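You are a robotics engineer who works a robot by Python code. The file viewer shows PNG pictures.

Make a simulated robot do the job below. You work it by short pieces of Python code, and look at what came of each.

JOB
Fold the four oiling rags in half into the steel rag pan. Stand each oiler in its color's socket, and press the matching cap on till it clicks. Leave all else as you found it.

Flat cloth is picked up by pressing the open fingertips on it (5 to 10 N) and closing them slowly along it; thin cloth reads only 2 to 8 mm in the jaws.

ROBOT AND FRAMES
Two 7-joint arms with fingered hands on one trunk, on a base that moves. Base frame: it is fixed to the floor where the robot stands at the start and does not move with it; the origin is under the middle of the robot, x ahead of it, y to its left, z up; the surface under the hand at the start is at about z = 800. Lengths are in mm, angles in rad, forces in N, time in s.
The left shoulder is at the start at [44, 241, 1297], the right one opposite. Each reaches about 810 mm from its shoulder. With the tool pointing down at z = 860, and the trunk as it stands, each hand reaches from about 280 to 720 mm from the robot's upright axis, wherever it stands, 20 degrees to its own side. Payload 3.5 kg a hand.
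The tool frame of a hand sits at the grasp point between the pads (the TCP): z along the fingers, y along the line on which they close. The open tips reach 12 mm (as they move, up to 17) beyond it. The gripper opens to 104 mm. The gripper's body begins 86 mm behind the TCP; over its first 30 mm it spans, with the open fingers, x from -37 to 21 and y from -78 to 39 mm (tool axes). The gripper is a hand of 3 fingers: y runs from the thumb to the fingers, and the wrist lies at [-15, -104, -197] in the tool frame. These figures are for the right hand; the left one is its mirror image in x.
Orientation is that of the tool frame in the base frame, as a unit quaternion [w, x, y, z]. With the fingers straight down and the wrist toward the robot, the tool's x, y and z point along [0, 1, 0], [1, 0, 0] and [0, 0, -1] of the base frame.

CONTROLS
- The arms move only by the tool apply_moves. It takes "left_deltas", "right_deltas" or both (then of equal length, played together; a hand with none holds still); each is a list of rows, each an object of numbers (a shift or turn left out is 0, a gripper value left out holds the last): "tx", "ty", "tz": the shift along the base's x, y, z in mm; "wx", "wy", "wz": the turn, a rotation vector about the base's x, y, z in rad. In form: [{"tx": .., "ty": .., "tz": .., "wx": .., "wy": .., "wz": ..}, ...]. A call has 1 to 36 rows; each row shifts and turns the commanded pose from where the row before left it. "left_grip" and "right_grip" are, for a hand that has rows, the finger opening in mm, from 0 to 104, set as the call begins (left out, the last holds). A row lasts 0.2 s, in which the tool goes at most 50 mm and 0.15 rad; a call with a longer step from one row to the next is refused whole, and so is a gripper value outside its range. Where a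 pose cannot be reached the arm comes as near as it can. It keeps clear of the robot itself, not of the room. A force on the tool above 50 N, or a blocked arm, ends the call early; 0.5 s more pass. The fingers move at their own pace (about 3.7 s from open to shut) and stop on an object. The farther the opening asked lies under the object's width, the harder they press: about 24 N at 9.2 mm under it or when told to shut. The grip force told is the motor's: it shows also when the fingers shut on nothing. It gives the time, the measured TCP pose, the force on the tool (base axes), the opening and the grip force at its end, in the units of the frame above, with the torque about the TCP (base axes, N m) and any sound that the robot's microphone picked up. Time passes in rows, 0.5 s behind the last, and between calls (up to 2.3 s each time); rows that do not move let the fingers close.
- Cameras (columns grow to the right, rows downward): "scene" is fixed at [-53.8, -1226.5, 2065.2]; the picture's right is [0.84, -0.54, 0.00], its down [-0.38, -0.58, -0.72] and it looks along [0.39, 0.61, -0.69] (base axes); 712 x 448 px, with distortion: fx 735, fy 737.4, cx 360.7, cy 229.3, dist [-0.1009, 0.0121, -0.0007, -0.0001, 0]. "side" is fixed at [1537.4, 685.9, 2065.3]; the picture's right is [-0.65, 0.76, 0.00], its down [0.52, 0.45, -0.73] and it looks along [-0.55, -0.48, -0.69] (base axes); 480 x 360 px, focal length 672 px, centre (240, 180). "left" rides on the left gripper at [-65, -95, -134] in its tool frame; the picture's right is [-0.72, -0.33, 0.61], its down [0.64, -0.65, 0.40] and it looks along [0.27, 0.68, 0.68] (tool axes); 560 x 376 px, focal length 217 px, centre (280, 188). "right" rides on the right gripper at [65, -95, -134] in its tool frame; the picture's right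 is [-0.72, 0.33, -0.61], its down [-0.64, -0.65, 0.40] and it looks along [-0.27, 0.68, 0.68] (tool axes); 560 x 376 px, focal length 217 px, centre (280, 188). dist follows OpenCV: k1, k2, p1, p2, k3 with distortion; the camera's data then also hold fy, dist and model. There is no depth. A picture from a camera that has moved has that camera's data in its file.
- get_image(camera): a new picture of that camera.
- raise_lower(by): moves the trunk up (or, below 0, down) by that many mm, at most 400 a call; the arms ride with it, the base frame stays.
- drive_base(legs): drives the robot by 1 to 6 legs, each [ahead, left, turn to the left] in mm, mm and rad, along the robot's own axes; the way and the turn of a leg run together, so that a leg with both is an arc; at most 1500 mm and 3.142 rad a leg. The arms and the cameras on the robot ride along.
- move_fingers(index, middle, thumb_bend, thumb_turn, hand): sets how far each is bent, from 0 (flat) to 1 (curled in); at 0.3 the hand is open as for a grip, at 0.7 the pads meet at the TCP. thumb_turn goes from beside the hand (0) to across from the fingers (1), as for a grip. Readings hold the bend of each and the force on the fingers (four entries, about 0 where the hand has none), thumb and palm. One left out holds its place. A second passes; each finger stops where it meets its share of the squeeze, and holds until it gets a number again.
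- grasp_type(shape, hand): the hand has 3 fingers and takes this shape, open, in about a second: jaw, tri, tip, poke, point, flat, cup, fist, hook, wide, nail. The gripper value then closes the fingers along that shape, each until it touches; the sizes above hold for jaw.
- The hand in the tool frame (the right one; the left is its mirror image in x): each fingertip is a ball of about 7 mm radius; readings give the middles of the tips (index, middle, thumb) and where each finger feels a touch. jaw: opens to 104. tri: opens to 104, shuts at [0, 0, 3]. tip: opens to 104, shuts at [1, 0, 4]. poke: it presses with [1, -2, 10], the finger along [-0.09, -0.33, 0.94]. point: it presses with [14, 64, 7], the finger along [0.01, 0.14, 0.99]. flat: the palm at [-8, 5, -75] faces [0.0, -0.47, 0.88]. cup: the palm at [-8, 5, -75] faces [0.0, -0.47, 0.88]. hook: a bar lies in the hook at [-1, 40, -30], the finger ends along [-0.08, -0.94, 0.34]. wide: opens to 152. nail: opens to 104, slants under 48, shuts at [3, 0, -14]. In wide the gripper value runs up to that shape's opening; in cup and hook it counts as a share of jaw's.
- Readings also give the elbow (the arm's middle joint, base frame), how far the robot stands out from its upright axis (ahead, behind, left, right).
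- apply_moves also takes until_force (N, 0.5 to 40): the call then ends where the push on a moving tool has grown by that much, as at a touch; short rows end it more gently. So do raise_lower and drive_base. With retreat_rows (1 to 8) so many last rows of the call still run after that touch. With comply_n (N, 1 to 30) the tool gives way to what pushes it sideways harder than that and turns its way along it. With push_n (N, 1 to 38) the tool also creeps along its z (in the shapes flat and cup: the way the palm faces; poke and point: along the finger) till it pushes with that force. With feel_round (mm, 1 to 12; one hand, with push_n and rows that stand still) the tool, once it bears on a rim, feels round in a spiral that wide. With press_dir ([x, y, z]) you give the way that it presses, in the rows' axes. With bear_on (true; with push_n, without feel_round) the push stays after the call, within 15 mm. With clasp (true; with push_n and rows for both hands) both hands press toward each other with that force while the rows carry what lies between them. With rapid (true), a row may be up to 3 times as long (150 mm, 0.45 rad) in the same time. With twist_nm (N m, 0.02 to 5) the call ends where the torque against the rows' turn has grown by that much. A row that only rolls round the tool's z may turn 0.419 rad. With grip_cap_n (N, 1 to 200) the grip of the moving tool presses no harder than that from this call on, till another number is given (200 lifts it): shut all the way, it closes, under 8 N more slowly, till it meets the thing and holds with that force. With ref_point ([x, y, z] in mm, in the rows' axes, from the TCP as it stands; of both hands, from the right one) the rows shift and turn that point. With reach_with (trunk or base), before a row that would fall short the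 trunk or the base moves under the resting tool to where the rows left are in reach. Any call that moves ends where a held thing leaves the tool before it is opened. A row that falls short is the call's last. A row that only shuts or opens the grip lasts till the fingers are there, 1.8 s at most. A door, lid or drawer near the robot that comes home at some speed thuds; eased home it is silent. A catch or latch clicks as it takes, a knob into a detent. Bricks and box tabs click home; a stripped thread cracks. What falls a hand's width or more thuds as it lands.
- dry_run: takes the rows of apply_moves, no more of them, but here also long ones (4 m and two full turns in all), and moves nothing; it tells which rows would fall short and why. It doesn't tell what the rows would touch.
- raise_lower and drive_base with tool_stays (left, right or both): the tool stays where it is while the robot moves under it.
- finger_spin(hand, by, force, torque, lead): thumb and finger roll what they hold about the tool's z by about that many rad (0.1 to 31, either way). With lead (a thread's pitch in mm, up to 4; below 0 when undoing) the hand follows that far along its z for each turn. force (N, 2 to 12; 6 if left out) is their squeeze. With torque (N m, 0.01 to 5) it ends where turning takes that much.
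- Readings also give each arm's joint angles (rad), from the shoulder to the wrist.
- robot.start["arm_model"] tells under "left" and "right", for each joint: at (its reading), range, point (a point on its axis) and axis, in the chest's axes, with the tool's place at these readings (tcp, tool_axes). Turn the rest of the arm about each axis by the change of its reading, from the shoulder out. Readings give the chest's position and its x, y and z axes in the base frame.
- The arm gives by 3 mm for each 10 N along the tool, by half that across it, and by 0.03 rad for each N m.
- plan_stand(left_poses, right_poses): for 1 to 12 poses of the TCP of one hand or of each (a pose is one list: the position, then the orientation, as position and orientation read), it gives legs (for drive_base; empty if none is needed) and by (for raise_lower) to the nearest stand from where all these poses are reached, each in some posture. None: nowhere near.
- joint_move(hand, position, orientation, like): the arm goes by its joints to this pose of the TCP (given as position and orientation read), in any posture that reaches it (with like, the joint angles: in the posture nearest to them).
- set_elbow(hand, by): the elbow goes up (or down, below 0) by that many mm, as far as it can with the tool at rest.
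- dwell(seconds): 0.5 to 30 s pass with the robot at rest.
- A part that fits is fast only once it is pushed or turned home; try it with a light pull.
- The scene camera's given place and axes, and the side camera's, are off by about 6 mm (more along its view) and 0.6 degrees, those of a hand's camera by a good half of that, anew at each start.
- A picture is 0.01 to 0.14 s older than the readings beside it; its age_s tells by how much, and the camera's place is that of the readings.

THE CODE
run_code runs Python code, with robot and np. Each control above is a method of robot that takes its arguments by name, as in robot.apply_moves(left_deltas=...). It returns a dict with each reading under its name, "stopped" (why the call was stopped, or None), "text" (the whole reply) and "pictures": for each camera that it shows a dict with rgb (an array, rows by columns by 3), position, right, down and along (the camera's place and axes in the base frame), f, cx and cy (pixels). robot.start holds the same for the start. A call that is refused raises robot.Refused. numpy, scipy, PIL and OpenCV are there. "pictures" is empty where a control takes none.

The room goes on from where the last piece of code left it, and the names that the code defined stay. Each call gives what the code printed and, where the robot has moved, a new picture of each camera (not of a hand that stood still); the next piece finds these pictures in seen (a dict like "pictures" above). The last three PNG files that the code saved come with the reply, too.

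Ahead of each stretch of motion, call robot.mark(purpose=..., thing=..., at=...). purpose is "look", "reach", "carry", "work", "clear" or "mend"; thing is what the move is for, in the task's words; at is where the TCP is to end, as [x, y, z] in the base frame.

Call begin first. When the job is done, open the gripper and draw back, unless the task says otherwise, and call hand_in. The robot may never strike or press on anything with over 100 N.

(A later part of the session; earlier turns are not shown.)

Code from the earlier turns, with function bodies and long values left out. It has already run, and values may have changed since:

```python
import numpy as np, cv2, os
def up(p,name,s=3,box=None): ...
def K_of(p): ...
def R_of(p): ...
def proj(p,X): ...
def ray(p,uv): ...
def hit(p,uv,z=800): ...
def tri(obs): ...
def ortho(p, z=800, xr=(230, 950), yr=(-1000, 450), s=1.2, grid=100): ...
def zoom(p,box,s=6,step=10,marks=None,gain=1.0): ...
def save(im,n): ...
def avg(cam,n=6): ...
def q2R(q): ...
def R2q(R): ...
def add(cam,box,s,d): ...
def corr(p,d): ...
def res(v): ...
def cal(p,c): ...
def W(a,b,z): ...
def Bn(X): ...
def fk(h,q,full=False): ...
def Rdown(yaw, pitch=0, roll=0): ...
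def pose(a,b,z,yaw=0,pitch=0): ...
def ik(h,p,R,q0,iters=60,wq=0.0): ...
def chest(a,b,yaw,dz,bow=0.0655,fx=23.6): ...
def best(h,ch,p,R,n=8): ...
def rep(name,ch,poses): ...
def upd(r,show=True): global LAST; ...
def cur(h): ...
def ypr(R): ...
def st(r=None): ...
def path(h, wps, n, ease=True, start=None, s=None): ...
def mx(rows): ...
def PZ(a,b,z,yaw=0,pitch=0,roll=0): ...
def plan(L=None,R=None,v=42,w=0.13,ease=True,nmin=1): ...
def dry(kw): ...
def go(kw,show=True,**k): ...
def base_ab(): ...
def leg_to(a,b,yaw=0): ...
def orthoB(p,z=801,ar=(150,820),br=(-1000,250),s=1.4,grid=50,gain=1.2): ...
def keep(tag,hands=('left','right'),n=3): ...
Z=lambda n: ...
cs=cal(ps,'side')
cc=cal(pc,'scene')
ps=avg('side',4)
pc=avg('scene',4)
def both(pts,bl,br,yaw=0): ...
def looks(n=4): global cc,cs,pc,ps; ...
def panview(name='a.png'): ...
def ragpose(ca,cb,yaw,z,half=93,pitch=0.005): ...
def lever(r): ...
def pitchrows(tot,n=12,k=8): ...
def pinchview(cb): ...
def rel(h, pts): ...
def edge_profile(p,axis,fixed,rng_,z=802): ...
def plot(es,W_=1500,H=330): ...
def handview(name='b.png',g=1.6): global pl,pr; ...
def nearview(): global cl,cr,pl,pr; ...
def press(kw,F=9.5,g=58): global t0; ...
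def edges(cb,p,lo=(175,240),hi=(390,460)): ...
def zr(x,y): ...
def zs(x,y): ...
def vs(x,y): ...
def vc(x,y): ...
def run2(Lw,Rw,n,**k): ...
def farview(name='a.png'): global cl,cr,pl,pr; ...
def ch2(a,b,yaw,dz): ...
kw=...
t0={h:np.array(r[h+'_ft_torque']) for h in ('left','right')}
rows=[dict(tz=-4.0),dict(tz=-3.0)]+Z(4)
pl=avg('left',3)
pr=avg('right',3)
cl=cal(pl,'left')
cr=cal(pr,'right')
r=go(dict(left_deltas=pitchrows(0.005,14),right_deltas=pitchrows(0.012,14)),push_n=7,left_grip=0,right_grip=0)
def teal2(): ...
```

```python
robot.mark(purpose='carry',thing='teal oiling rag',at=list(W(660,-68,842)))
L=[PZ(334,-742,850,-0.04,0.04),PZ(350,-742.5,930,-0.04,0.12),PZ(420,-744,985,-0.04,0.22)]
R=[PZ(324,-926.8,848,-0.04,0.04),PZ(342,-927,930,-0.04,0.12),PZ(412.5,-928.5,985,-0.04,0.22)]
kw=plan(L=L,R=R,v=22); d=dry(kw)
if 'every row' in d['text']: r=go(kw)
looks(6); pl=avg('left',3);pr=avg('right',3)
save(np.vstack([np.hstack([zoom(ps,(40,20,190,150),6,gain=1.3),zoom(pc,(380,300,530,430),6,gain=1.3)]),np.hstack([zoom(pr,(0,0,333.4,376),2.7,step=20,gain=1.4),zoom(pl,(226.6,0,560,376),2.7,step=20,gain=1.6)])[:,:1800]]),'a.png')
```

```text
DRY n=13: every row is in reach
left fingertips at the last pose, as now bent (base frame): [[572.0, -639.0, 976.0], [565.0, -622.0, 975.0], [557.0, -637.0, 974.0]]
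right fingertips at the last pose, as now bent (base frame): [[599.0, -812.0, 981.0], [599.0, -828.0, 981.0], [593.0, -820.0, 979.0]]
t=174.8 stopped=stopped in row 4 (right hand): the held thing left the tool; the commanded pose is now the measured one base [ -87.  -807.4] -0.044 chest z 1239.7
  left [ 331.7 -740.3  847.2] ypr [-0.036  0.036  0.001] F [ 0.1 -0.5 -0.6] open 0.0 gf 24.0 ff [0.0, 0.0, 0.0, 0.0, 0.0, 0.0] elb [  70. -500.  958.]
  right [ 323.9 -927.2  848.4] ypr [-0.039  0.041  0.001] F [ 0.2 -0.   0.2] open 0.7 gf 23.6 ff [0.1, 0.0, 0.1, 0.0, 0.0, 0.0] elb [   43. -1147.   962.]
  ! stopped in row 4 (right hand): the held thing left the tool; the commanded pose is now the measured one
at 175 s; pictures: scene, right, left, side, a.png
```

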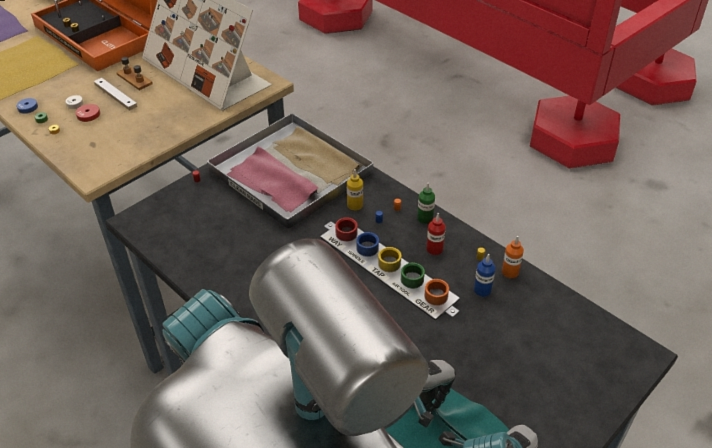

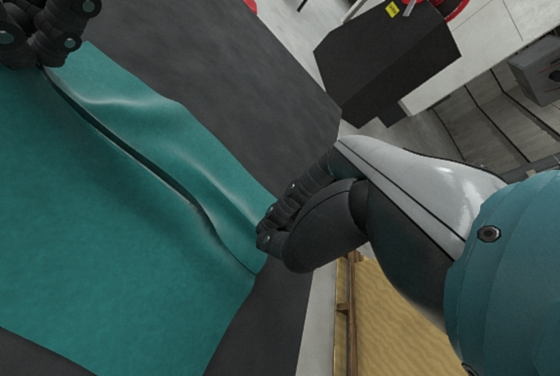

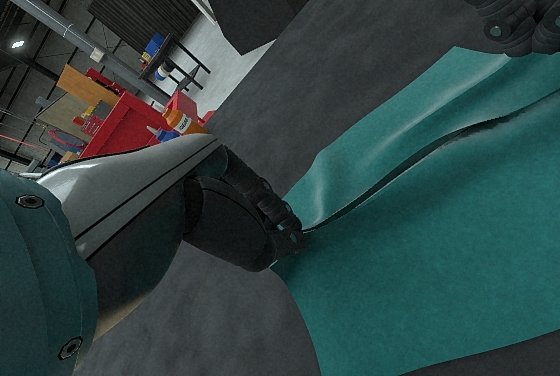

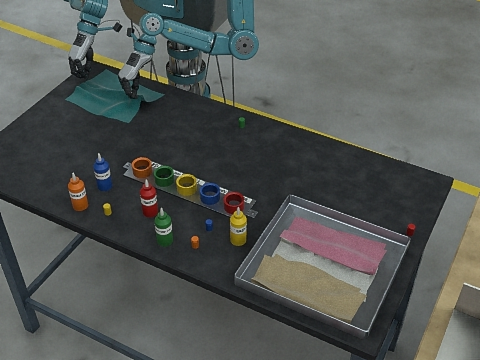

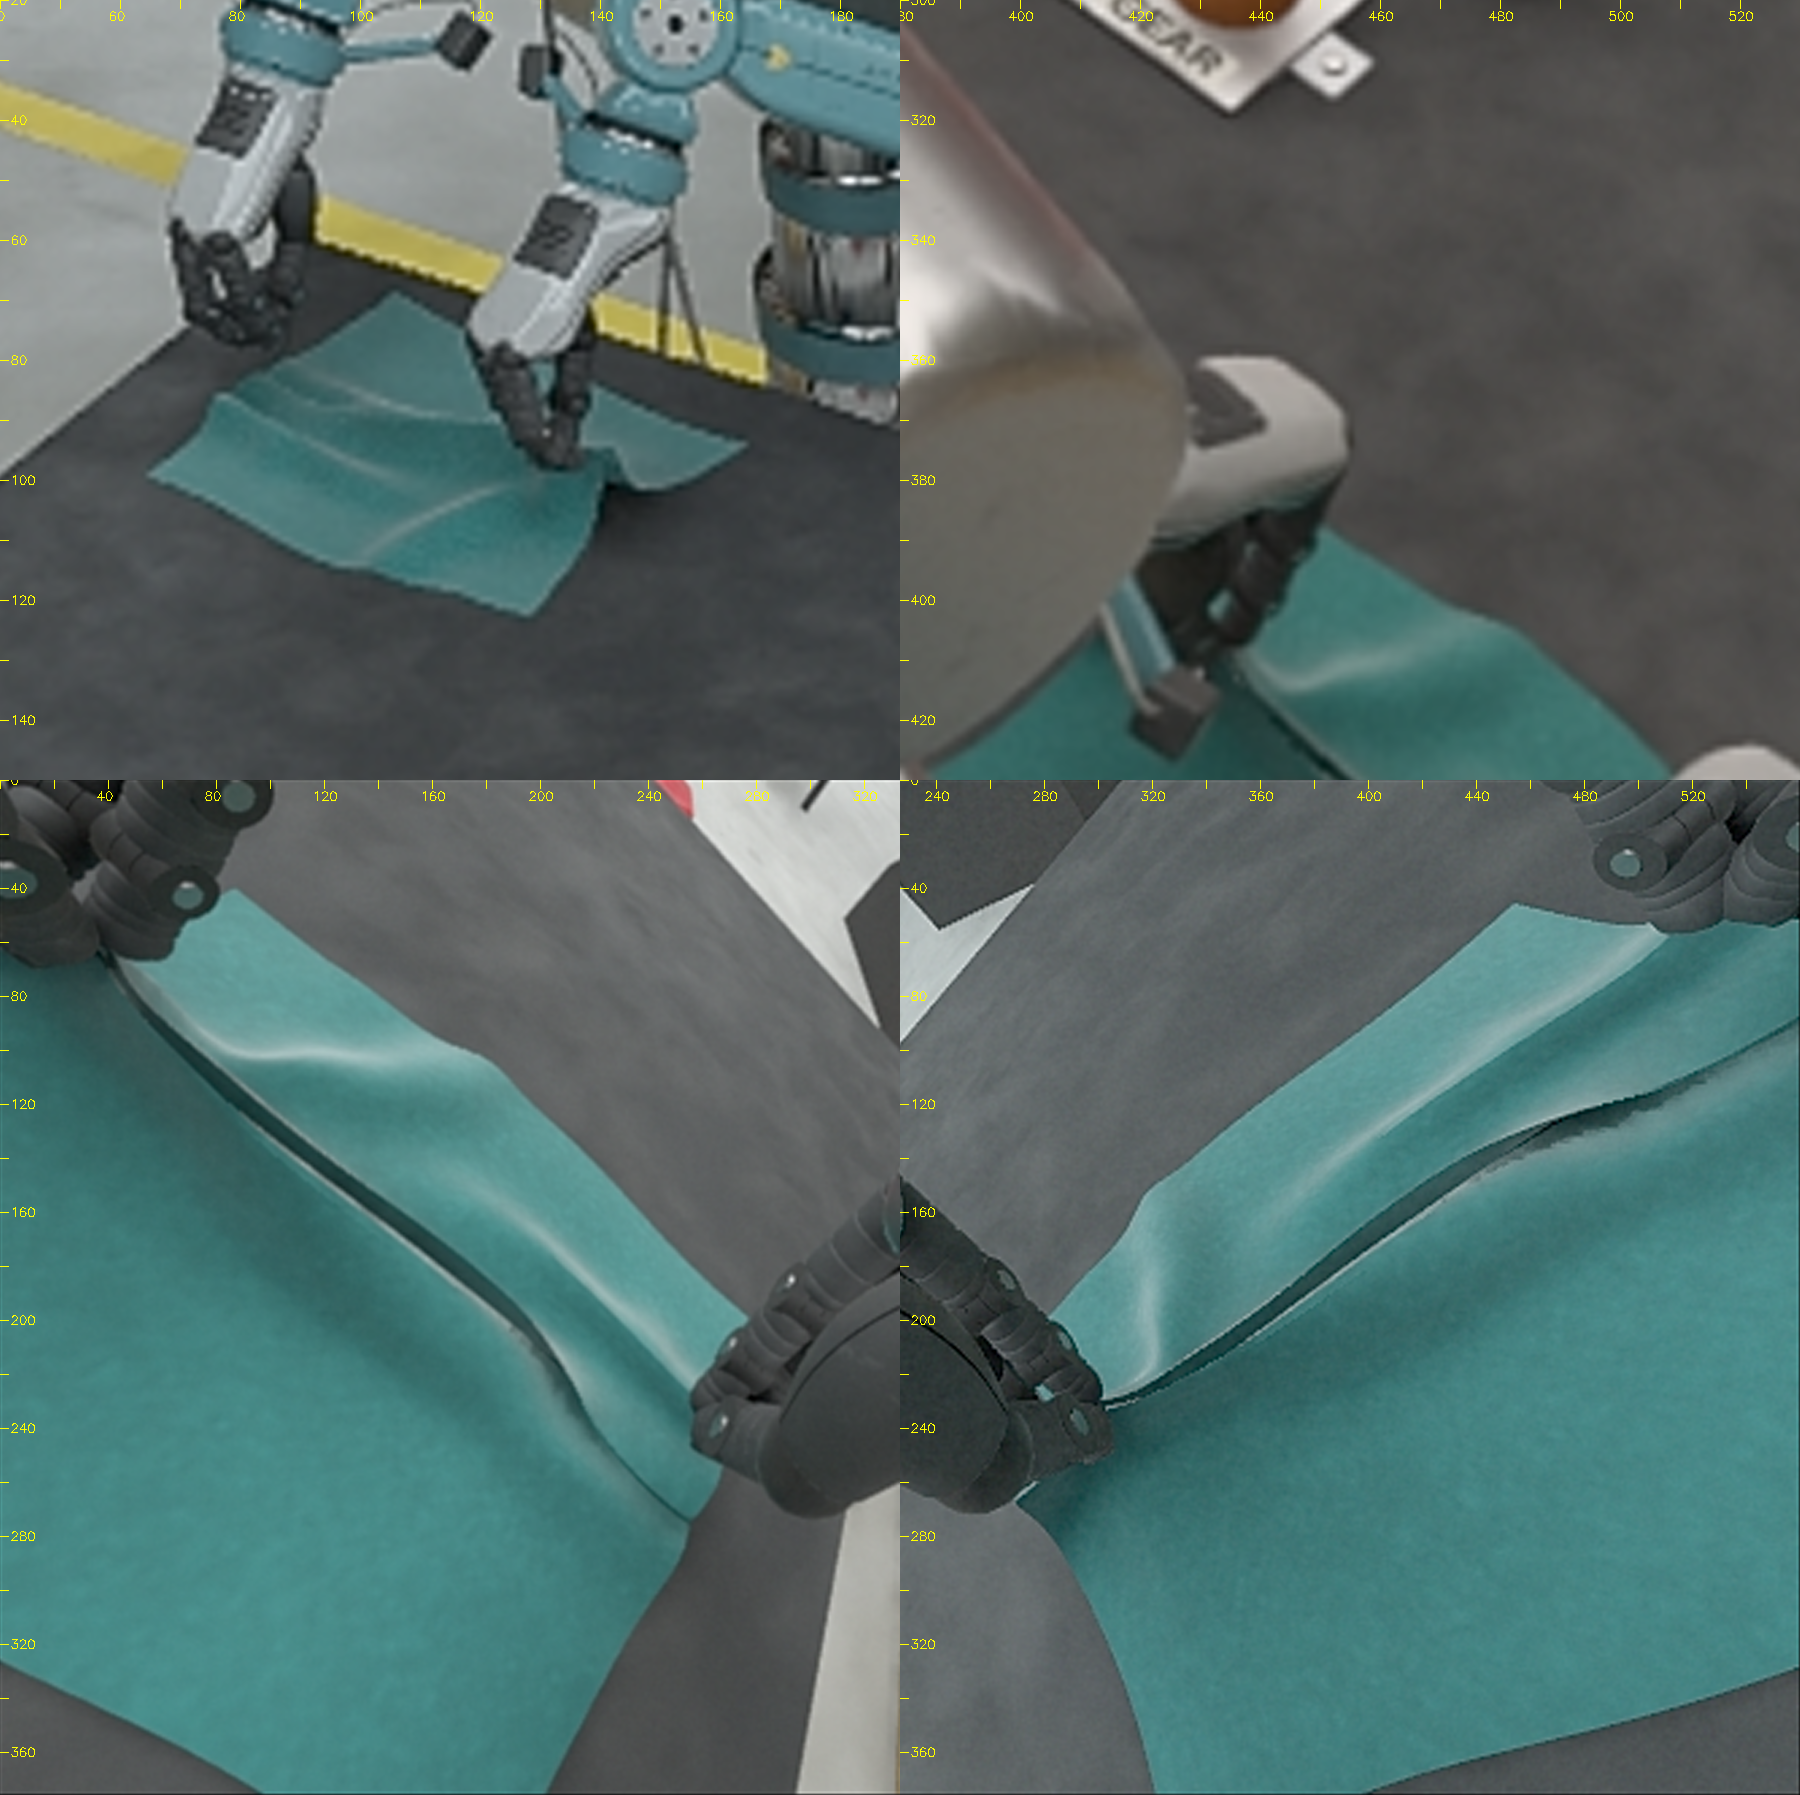

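```python
cl=cal(pl,'left');cr=cal(pr,'right')
save(np.vstack([np.hstack([orthoB(cl,z=806,ar=(190,440),br=(-990,-690),s=2.8,gain=1.8,grid=25),orthoB(cr,z=806,ar=(190,440),br=(-990,-690),s=2.8,gain=1.4,grid=25)]),np.hstack([orthoB(cs,z=806,ar=(190,440),br=(-990,-690),s=2.8,gain=1.4,grid=25),orthoB(cc,z=806,ar=(190,440),br=(-990,-690),s=2.8,gain=1.4,grid=25)])]),'a.png')
```

```text
at 175 s; pictures: a.png
```

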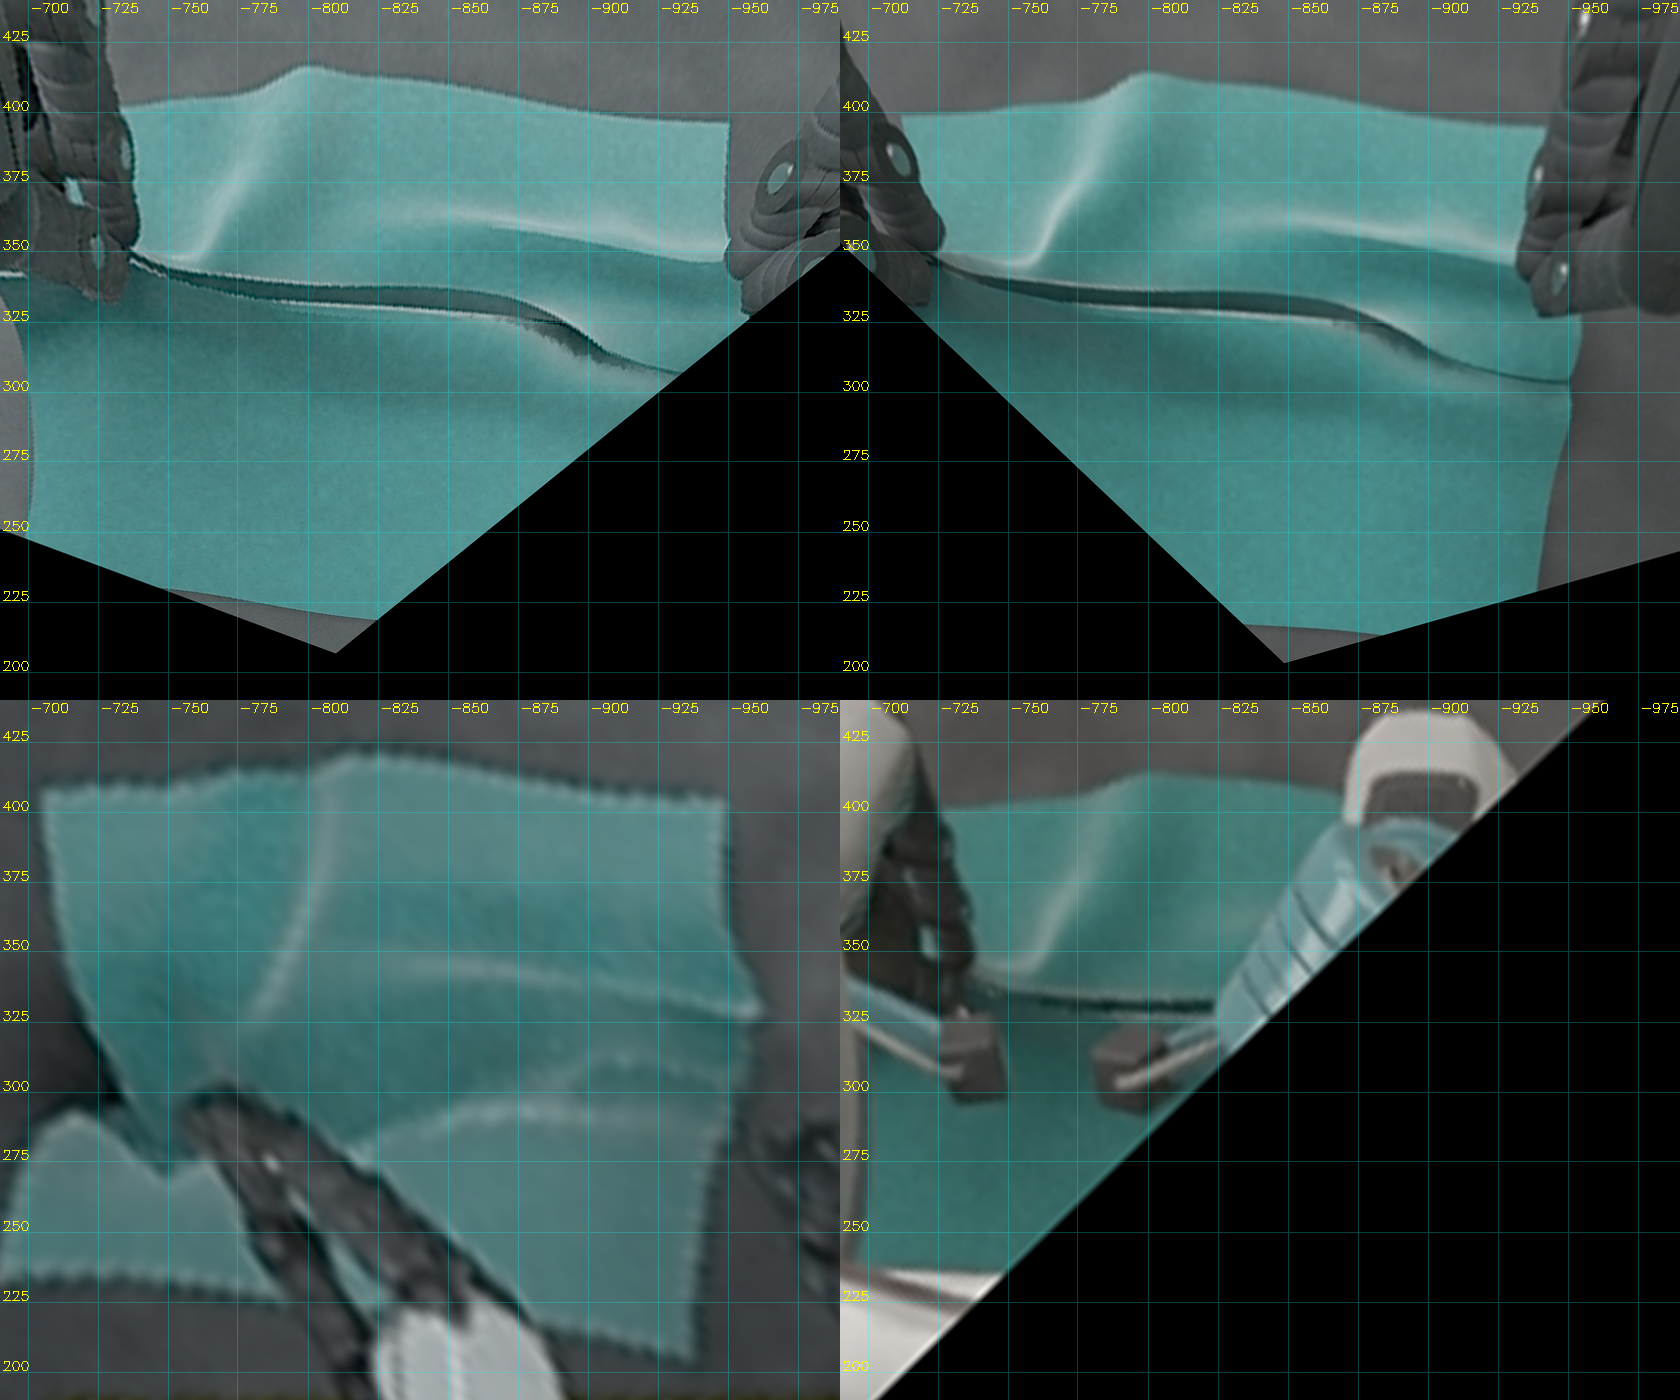

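```python
robot.mark(purpose='mend',thing='teal oiling rag',at=list(W(302,-923,812)))
rows=path('right',[PZ(304,-923,838,-0.06,0.012),PZ(302,-923,826,-0.06,0.008)],6)
r=go(dict(right_deltas=rows),right_grip=36)
t0['right']=np.array(r['right_ft_torque'])
rows=[dict(tz=-6.0),dict(tz=-4.0),dict(tz=-1.5)]+Z(4)
r=go(dict(right_deltas=rows),push_n=5.5); lever(r)
pinchview(-833); teal2()
```

```text
t=176.6 stopped=None base [ -87.  -807.4] -0.044 chest z 1239.8
  left [ 331.7 -740.3  847.3] ypr [-0.036  0.036  0.001] F [ 0.2 -0.3 -0.6] open 0.0 gf 24.0 ff [0.0, 0.0, 0.0, 0.0, 0.0, 0.1] elb [  70. -500.  958.]
  right [ 302.  -922.9  826. ] ypr [-0.056  0.012  0.002] F [0.  0.  0.6] open 35.6 gf 0.1 ff [0.0, 0.0, 0.1, 0.0, 0.0, 0.0] elb [   25. -1145.   956.]
t=178.3 stopped=None base [ -87.  -807.4] -0.044 chest z 1239.8
  left [ 331.4 -740.3  847.2] ypr [-0.036  0.036  0.001] F [-0.1 -0.6 -0.4] open 0.0 gf 23.9 ff [0.1, 0.0, 0.1, 0.1, 0.1, 0.1] elb [  70. -500.  958.]
  right [ 302.5 -923.   812.7] ypr [-0.056  0.01   0.003] F [-0.8  0.3  5.4] open 36.1 gf 0.0 ff [0.1, 0.0, 0.0, 0.1, 0.0, 0.1] elb [   21. -1145.   955.]
left load at a -49 b 11 [[-5.9, -0.4, 3.1], [11.0, -5.2, 2.0], [-2.3, -12.9, 1.8]]
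right load at a -4 b -9 [[5.8, 24.9, 3.9], [-11.4, 24.8, 4.0], [-0.2, -25.8, 2.9]]
at 178 s; pictures: scene, right, side, a.png, b.png
```

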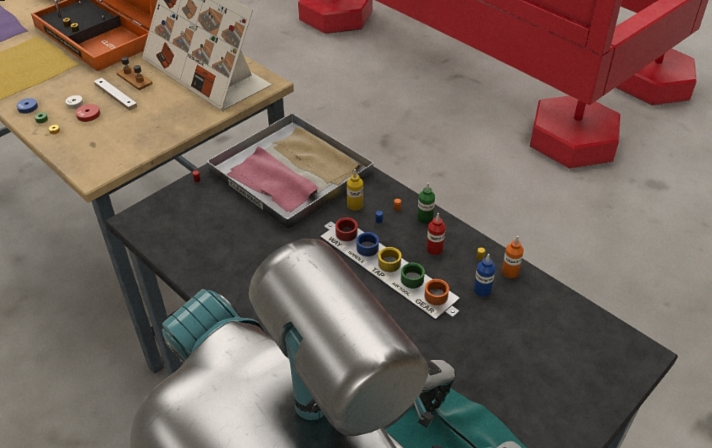

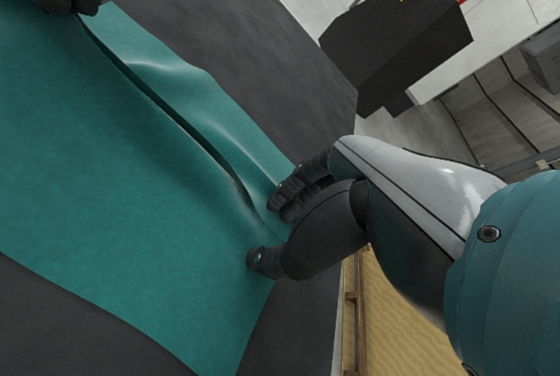

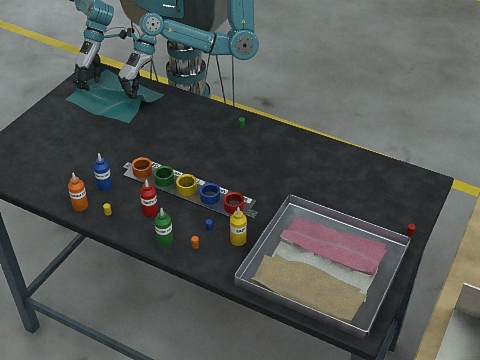

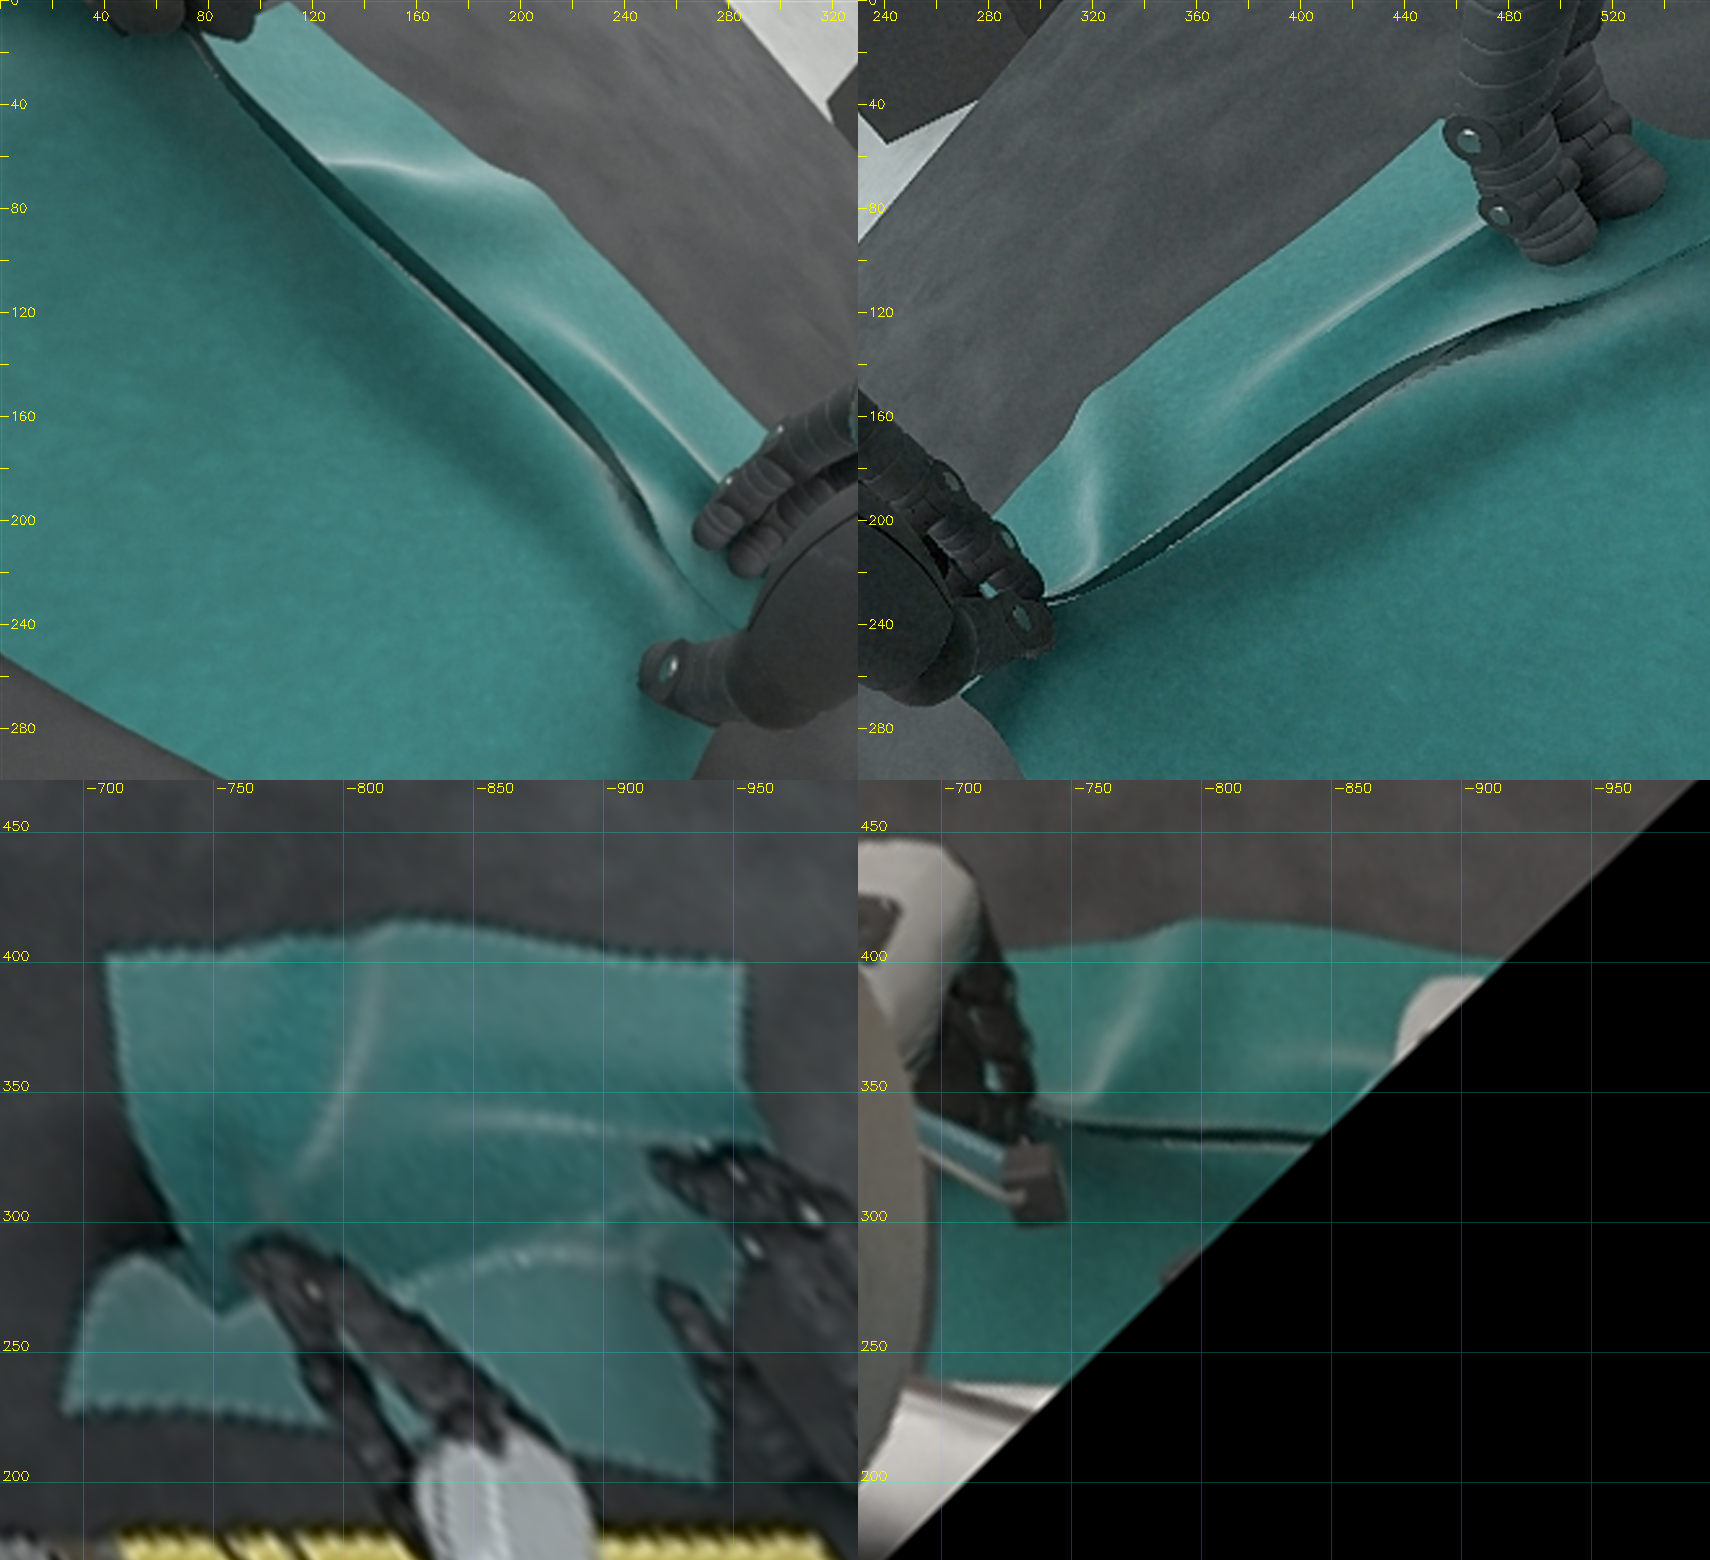

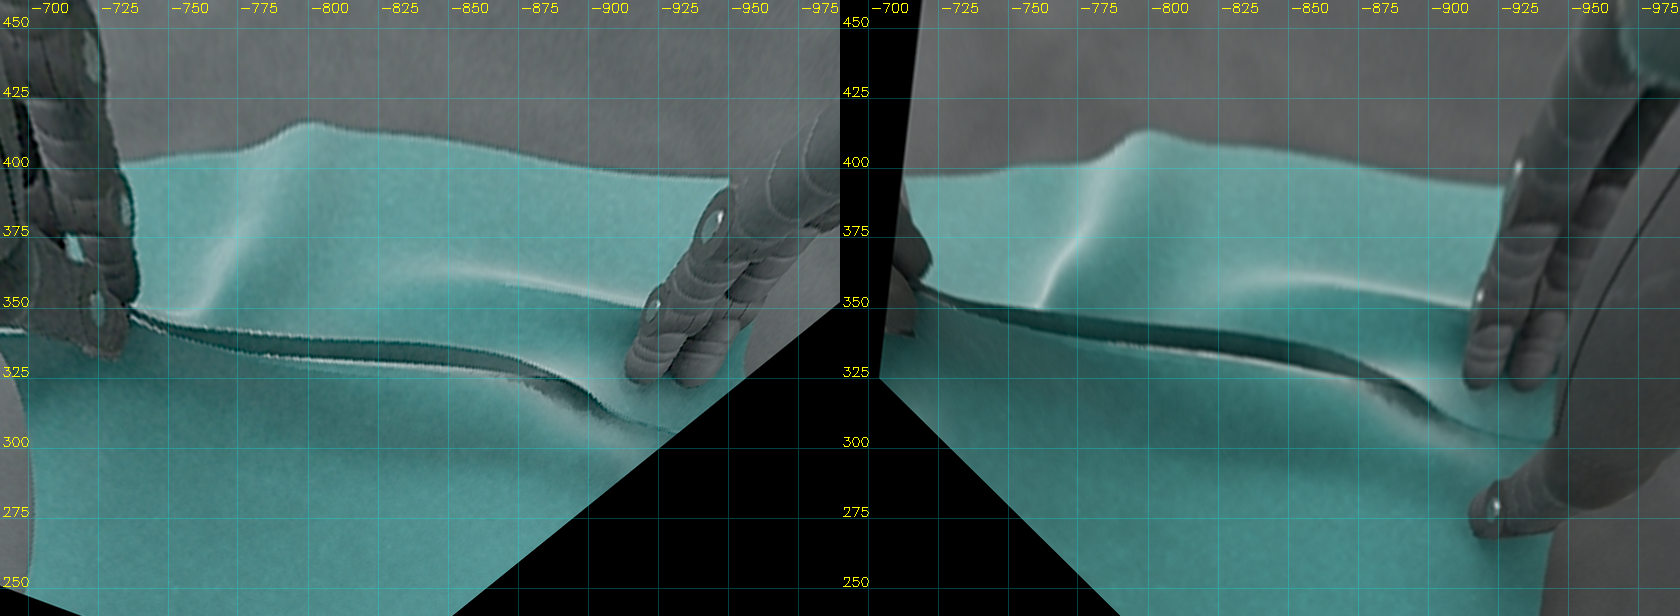

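```python
r=go(dict(right_deltas=Z(10)),push_n=5.5,right_grip=0); lever(r)
pinchview(-833); teal2()
```

```text
t=183.4 stopped=None base [ -87.  -807.4] -0.044 chest z 1239.8
  left [ 331.6 -740.2  847.3] ypr [-0.036  0.036  0.001] F [ 0.  -0.3 -0.7] open 0.0 gf 24.2 ff [0.0, 0.0, 0.0, 0.0, 0.0, 0.0] elb [  70. -500.  958.]
  right [ 302.6 -922.7  811.4] ypr [-0.056  0.014 -0.001] F [0.4 0.6 5. ] open 0.0 gf 23.9 ff [0.0, 0.1, 0.0, 0.0, 0.0, 0.1] elb [   21. -1144.   955.]
left load at a -32 b 51 [[-5.9, -0.4, 3.1], [11.0, -5.2, 2.0], [-2.3, -12.9, 1.8]]
right load at a 17 b -8 [[6.3, -3.8, 2.2], [-10.6, 9.1, 1.5], [-2.8, 3.6, -0.6]]
at 183 s; pictures: scene, right, side, a.png, b.png
```

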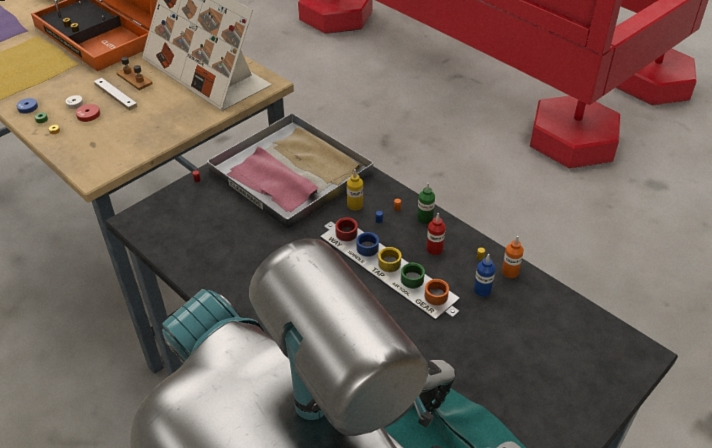

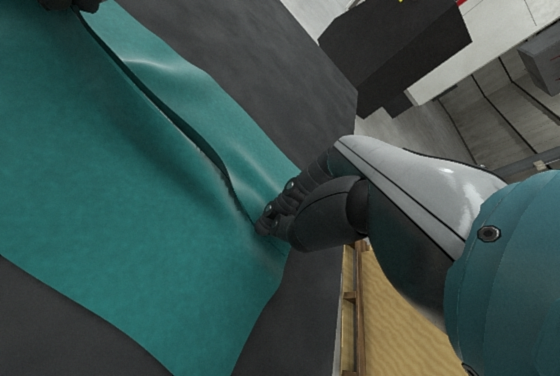

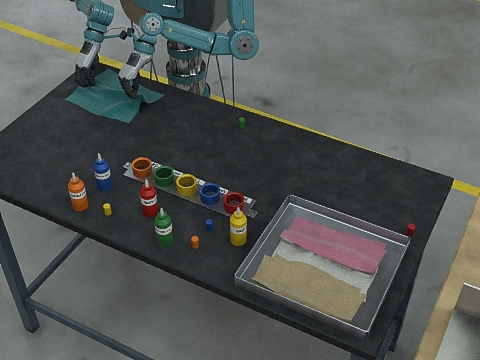

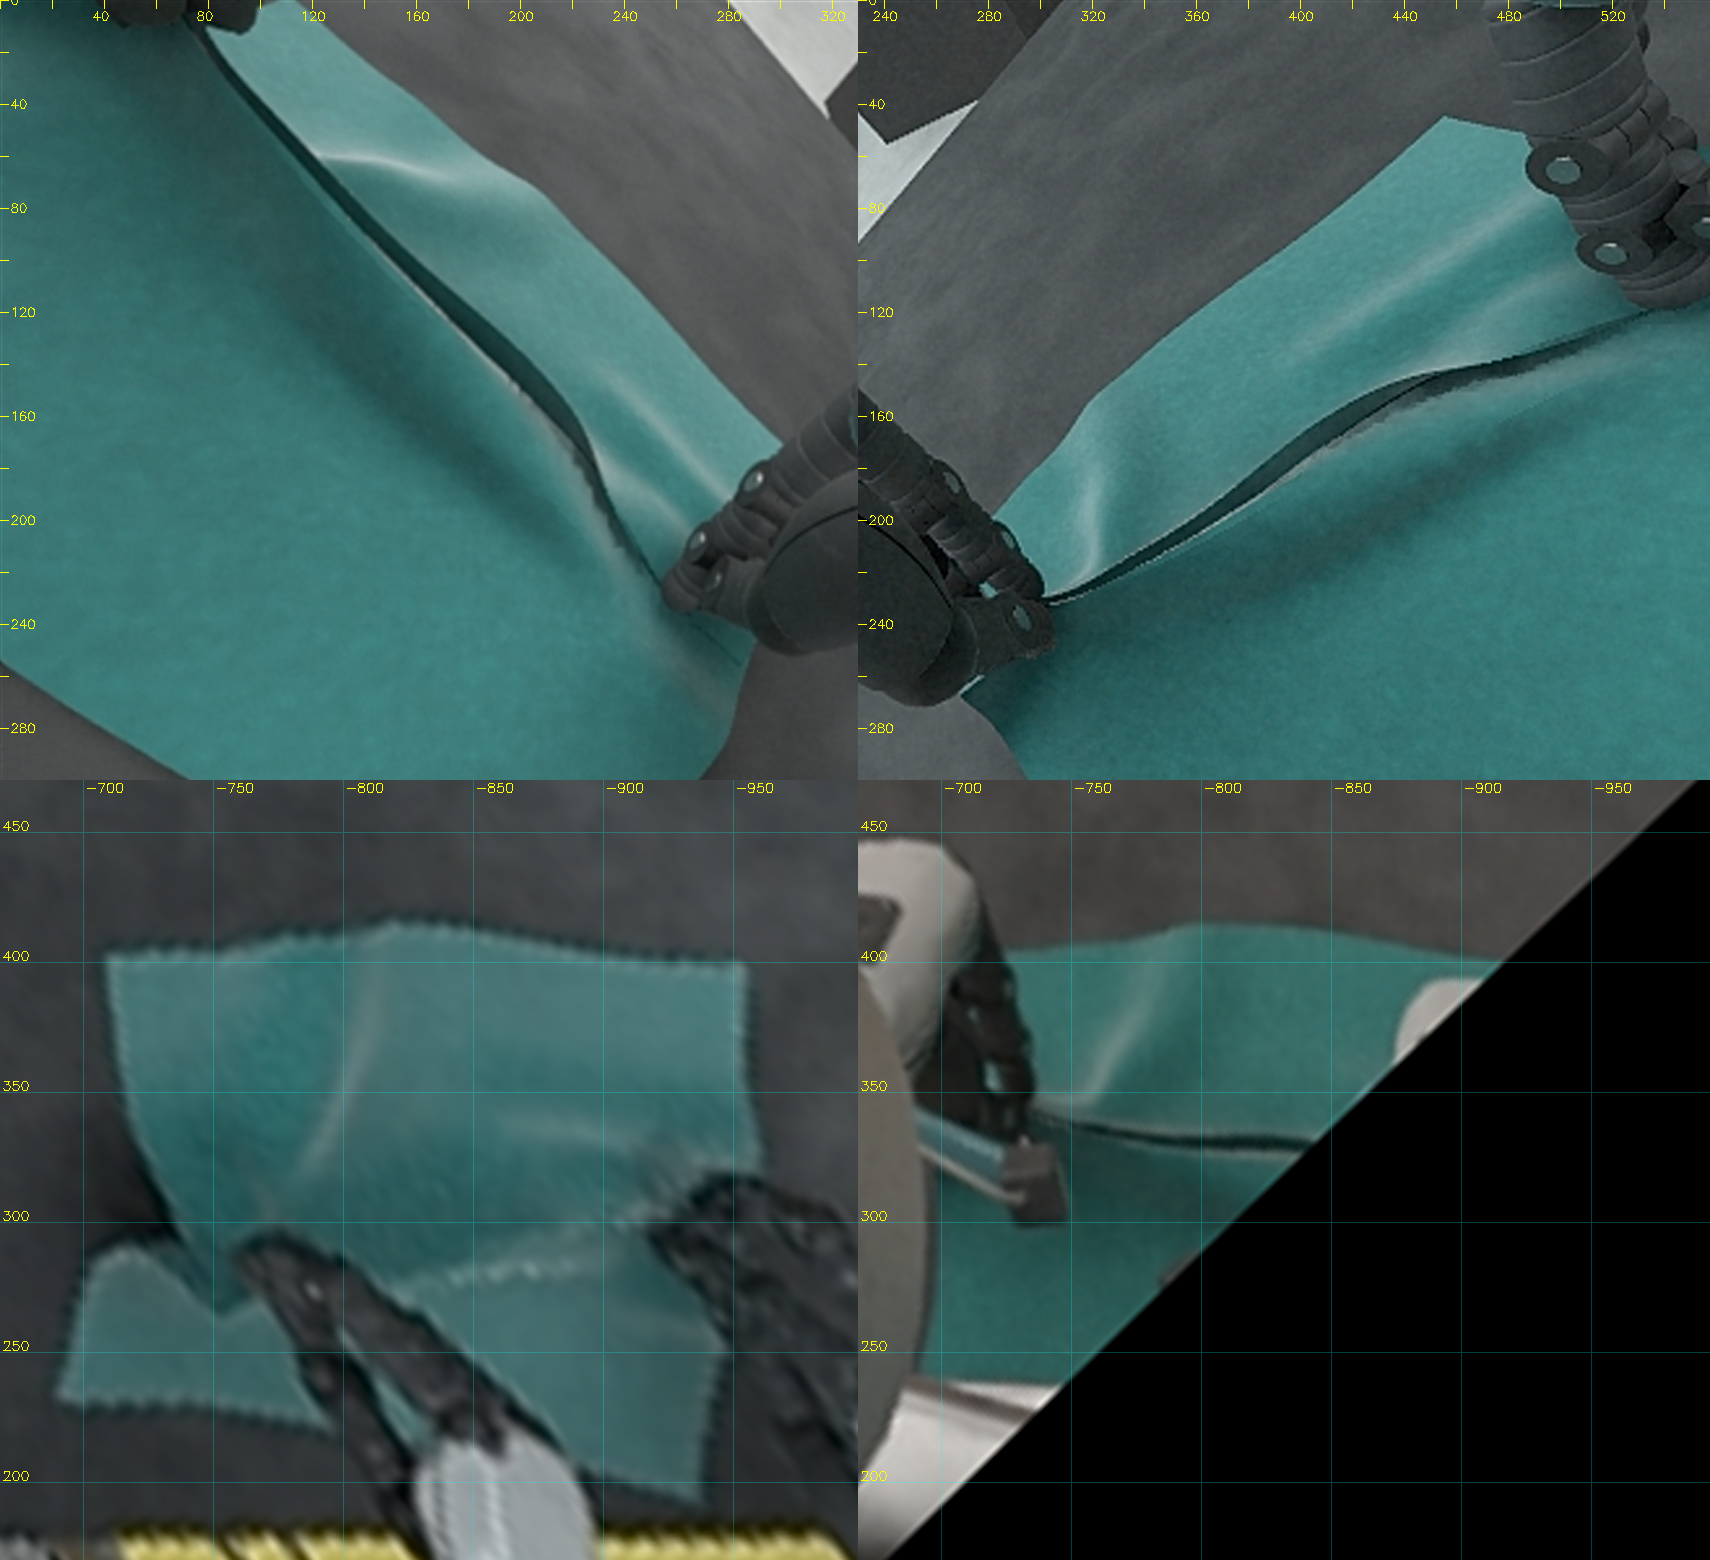

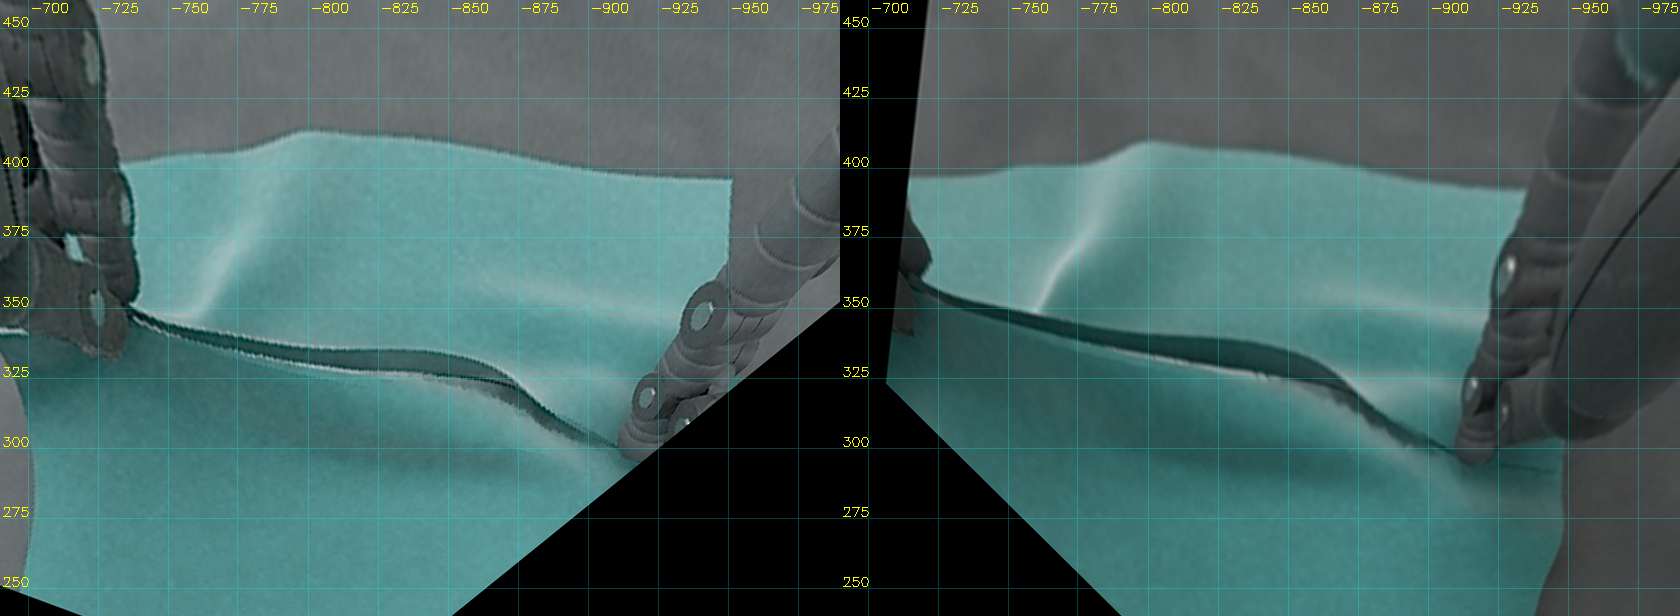

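```python
r=go(dict(right_deltas=[dict(tz=8.0),dict(tz=6.0)]),show=False)
rows=path('right',[PZ(302,-921,830,-0.06,0.035)],7)
r=go(dict(right_deltas=rows),right_grip=48)
def teal4(z=806):
    global pl,pr,cl,cr
    looks(6);pl=avg('left',4);pr=avg('right',4);cl=cal(pl,'left');cr=cal(pr,'right')
    save(np.vstack([np.hstack([orthoB(cl,z=z,ar=(180,430),br=(-990,-690),s=2.8,gain=1.8,grid=25),orthoB(cr,z=z,ar=(180,430),br=(-990,-690),s=2.8,gain=1.4,grid=25)]),np.hstack([orthoB(cs,z=z,ar=(180,430),br=(-990,-690),s=2.8,gain=1.4,grid=25),zoom(pr,(170,160,310,276.7),6,gain=1.5)[:700,:840]])]),'a.png')
teal4()
```

```text
t=185.9 stopped=None base [ -87.  -807.4] -0.044 chest z 1239.8
  left [ 331.7 -740.4  847.2] ypr [-0.036  0.036  0.001] F [ 0.3 -0.4 -0.4] open 0.0 gf 24.6 ff [0.0, 0.0, 0.1, 0.1, 0.0, 0.0] elb [  70. -500.  958.]
  right [ 302.2 -921.5  830.1] ypr [-0.065  0.034  0.   ] F [0.1 0.1 0.4] open 47.3 gf 0.0 ff [0.0, 0.0, 0.1, 0.0, 0.1, 0.1] elb [   23. -1143.   955.]
at 186 s; pictures: scene, right, side, a.png
```

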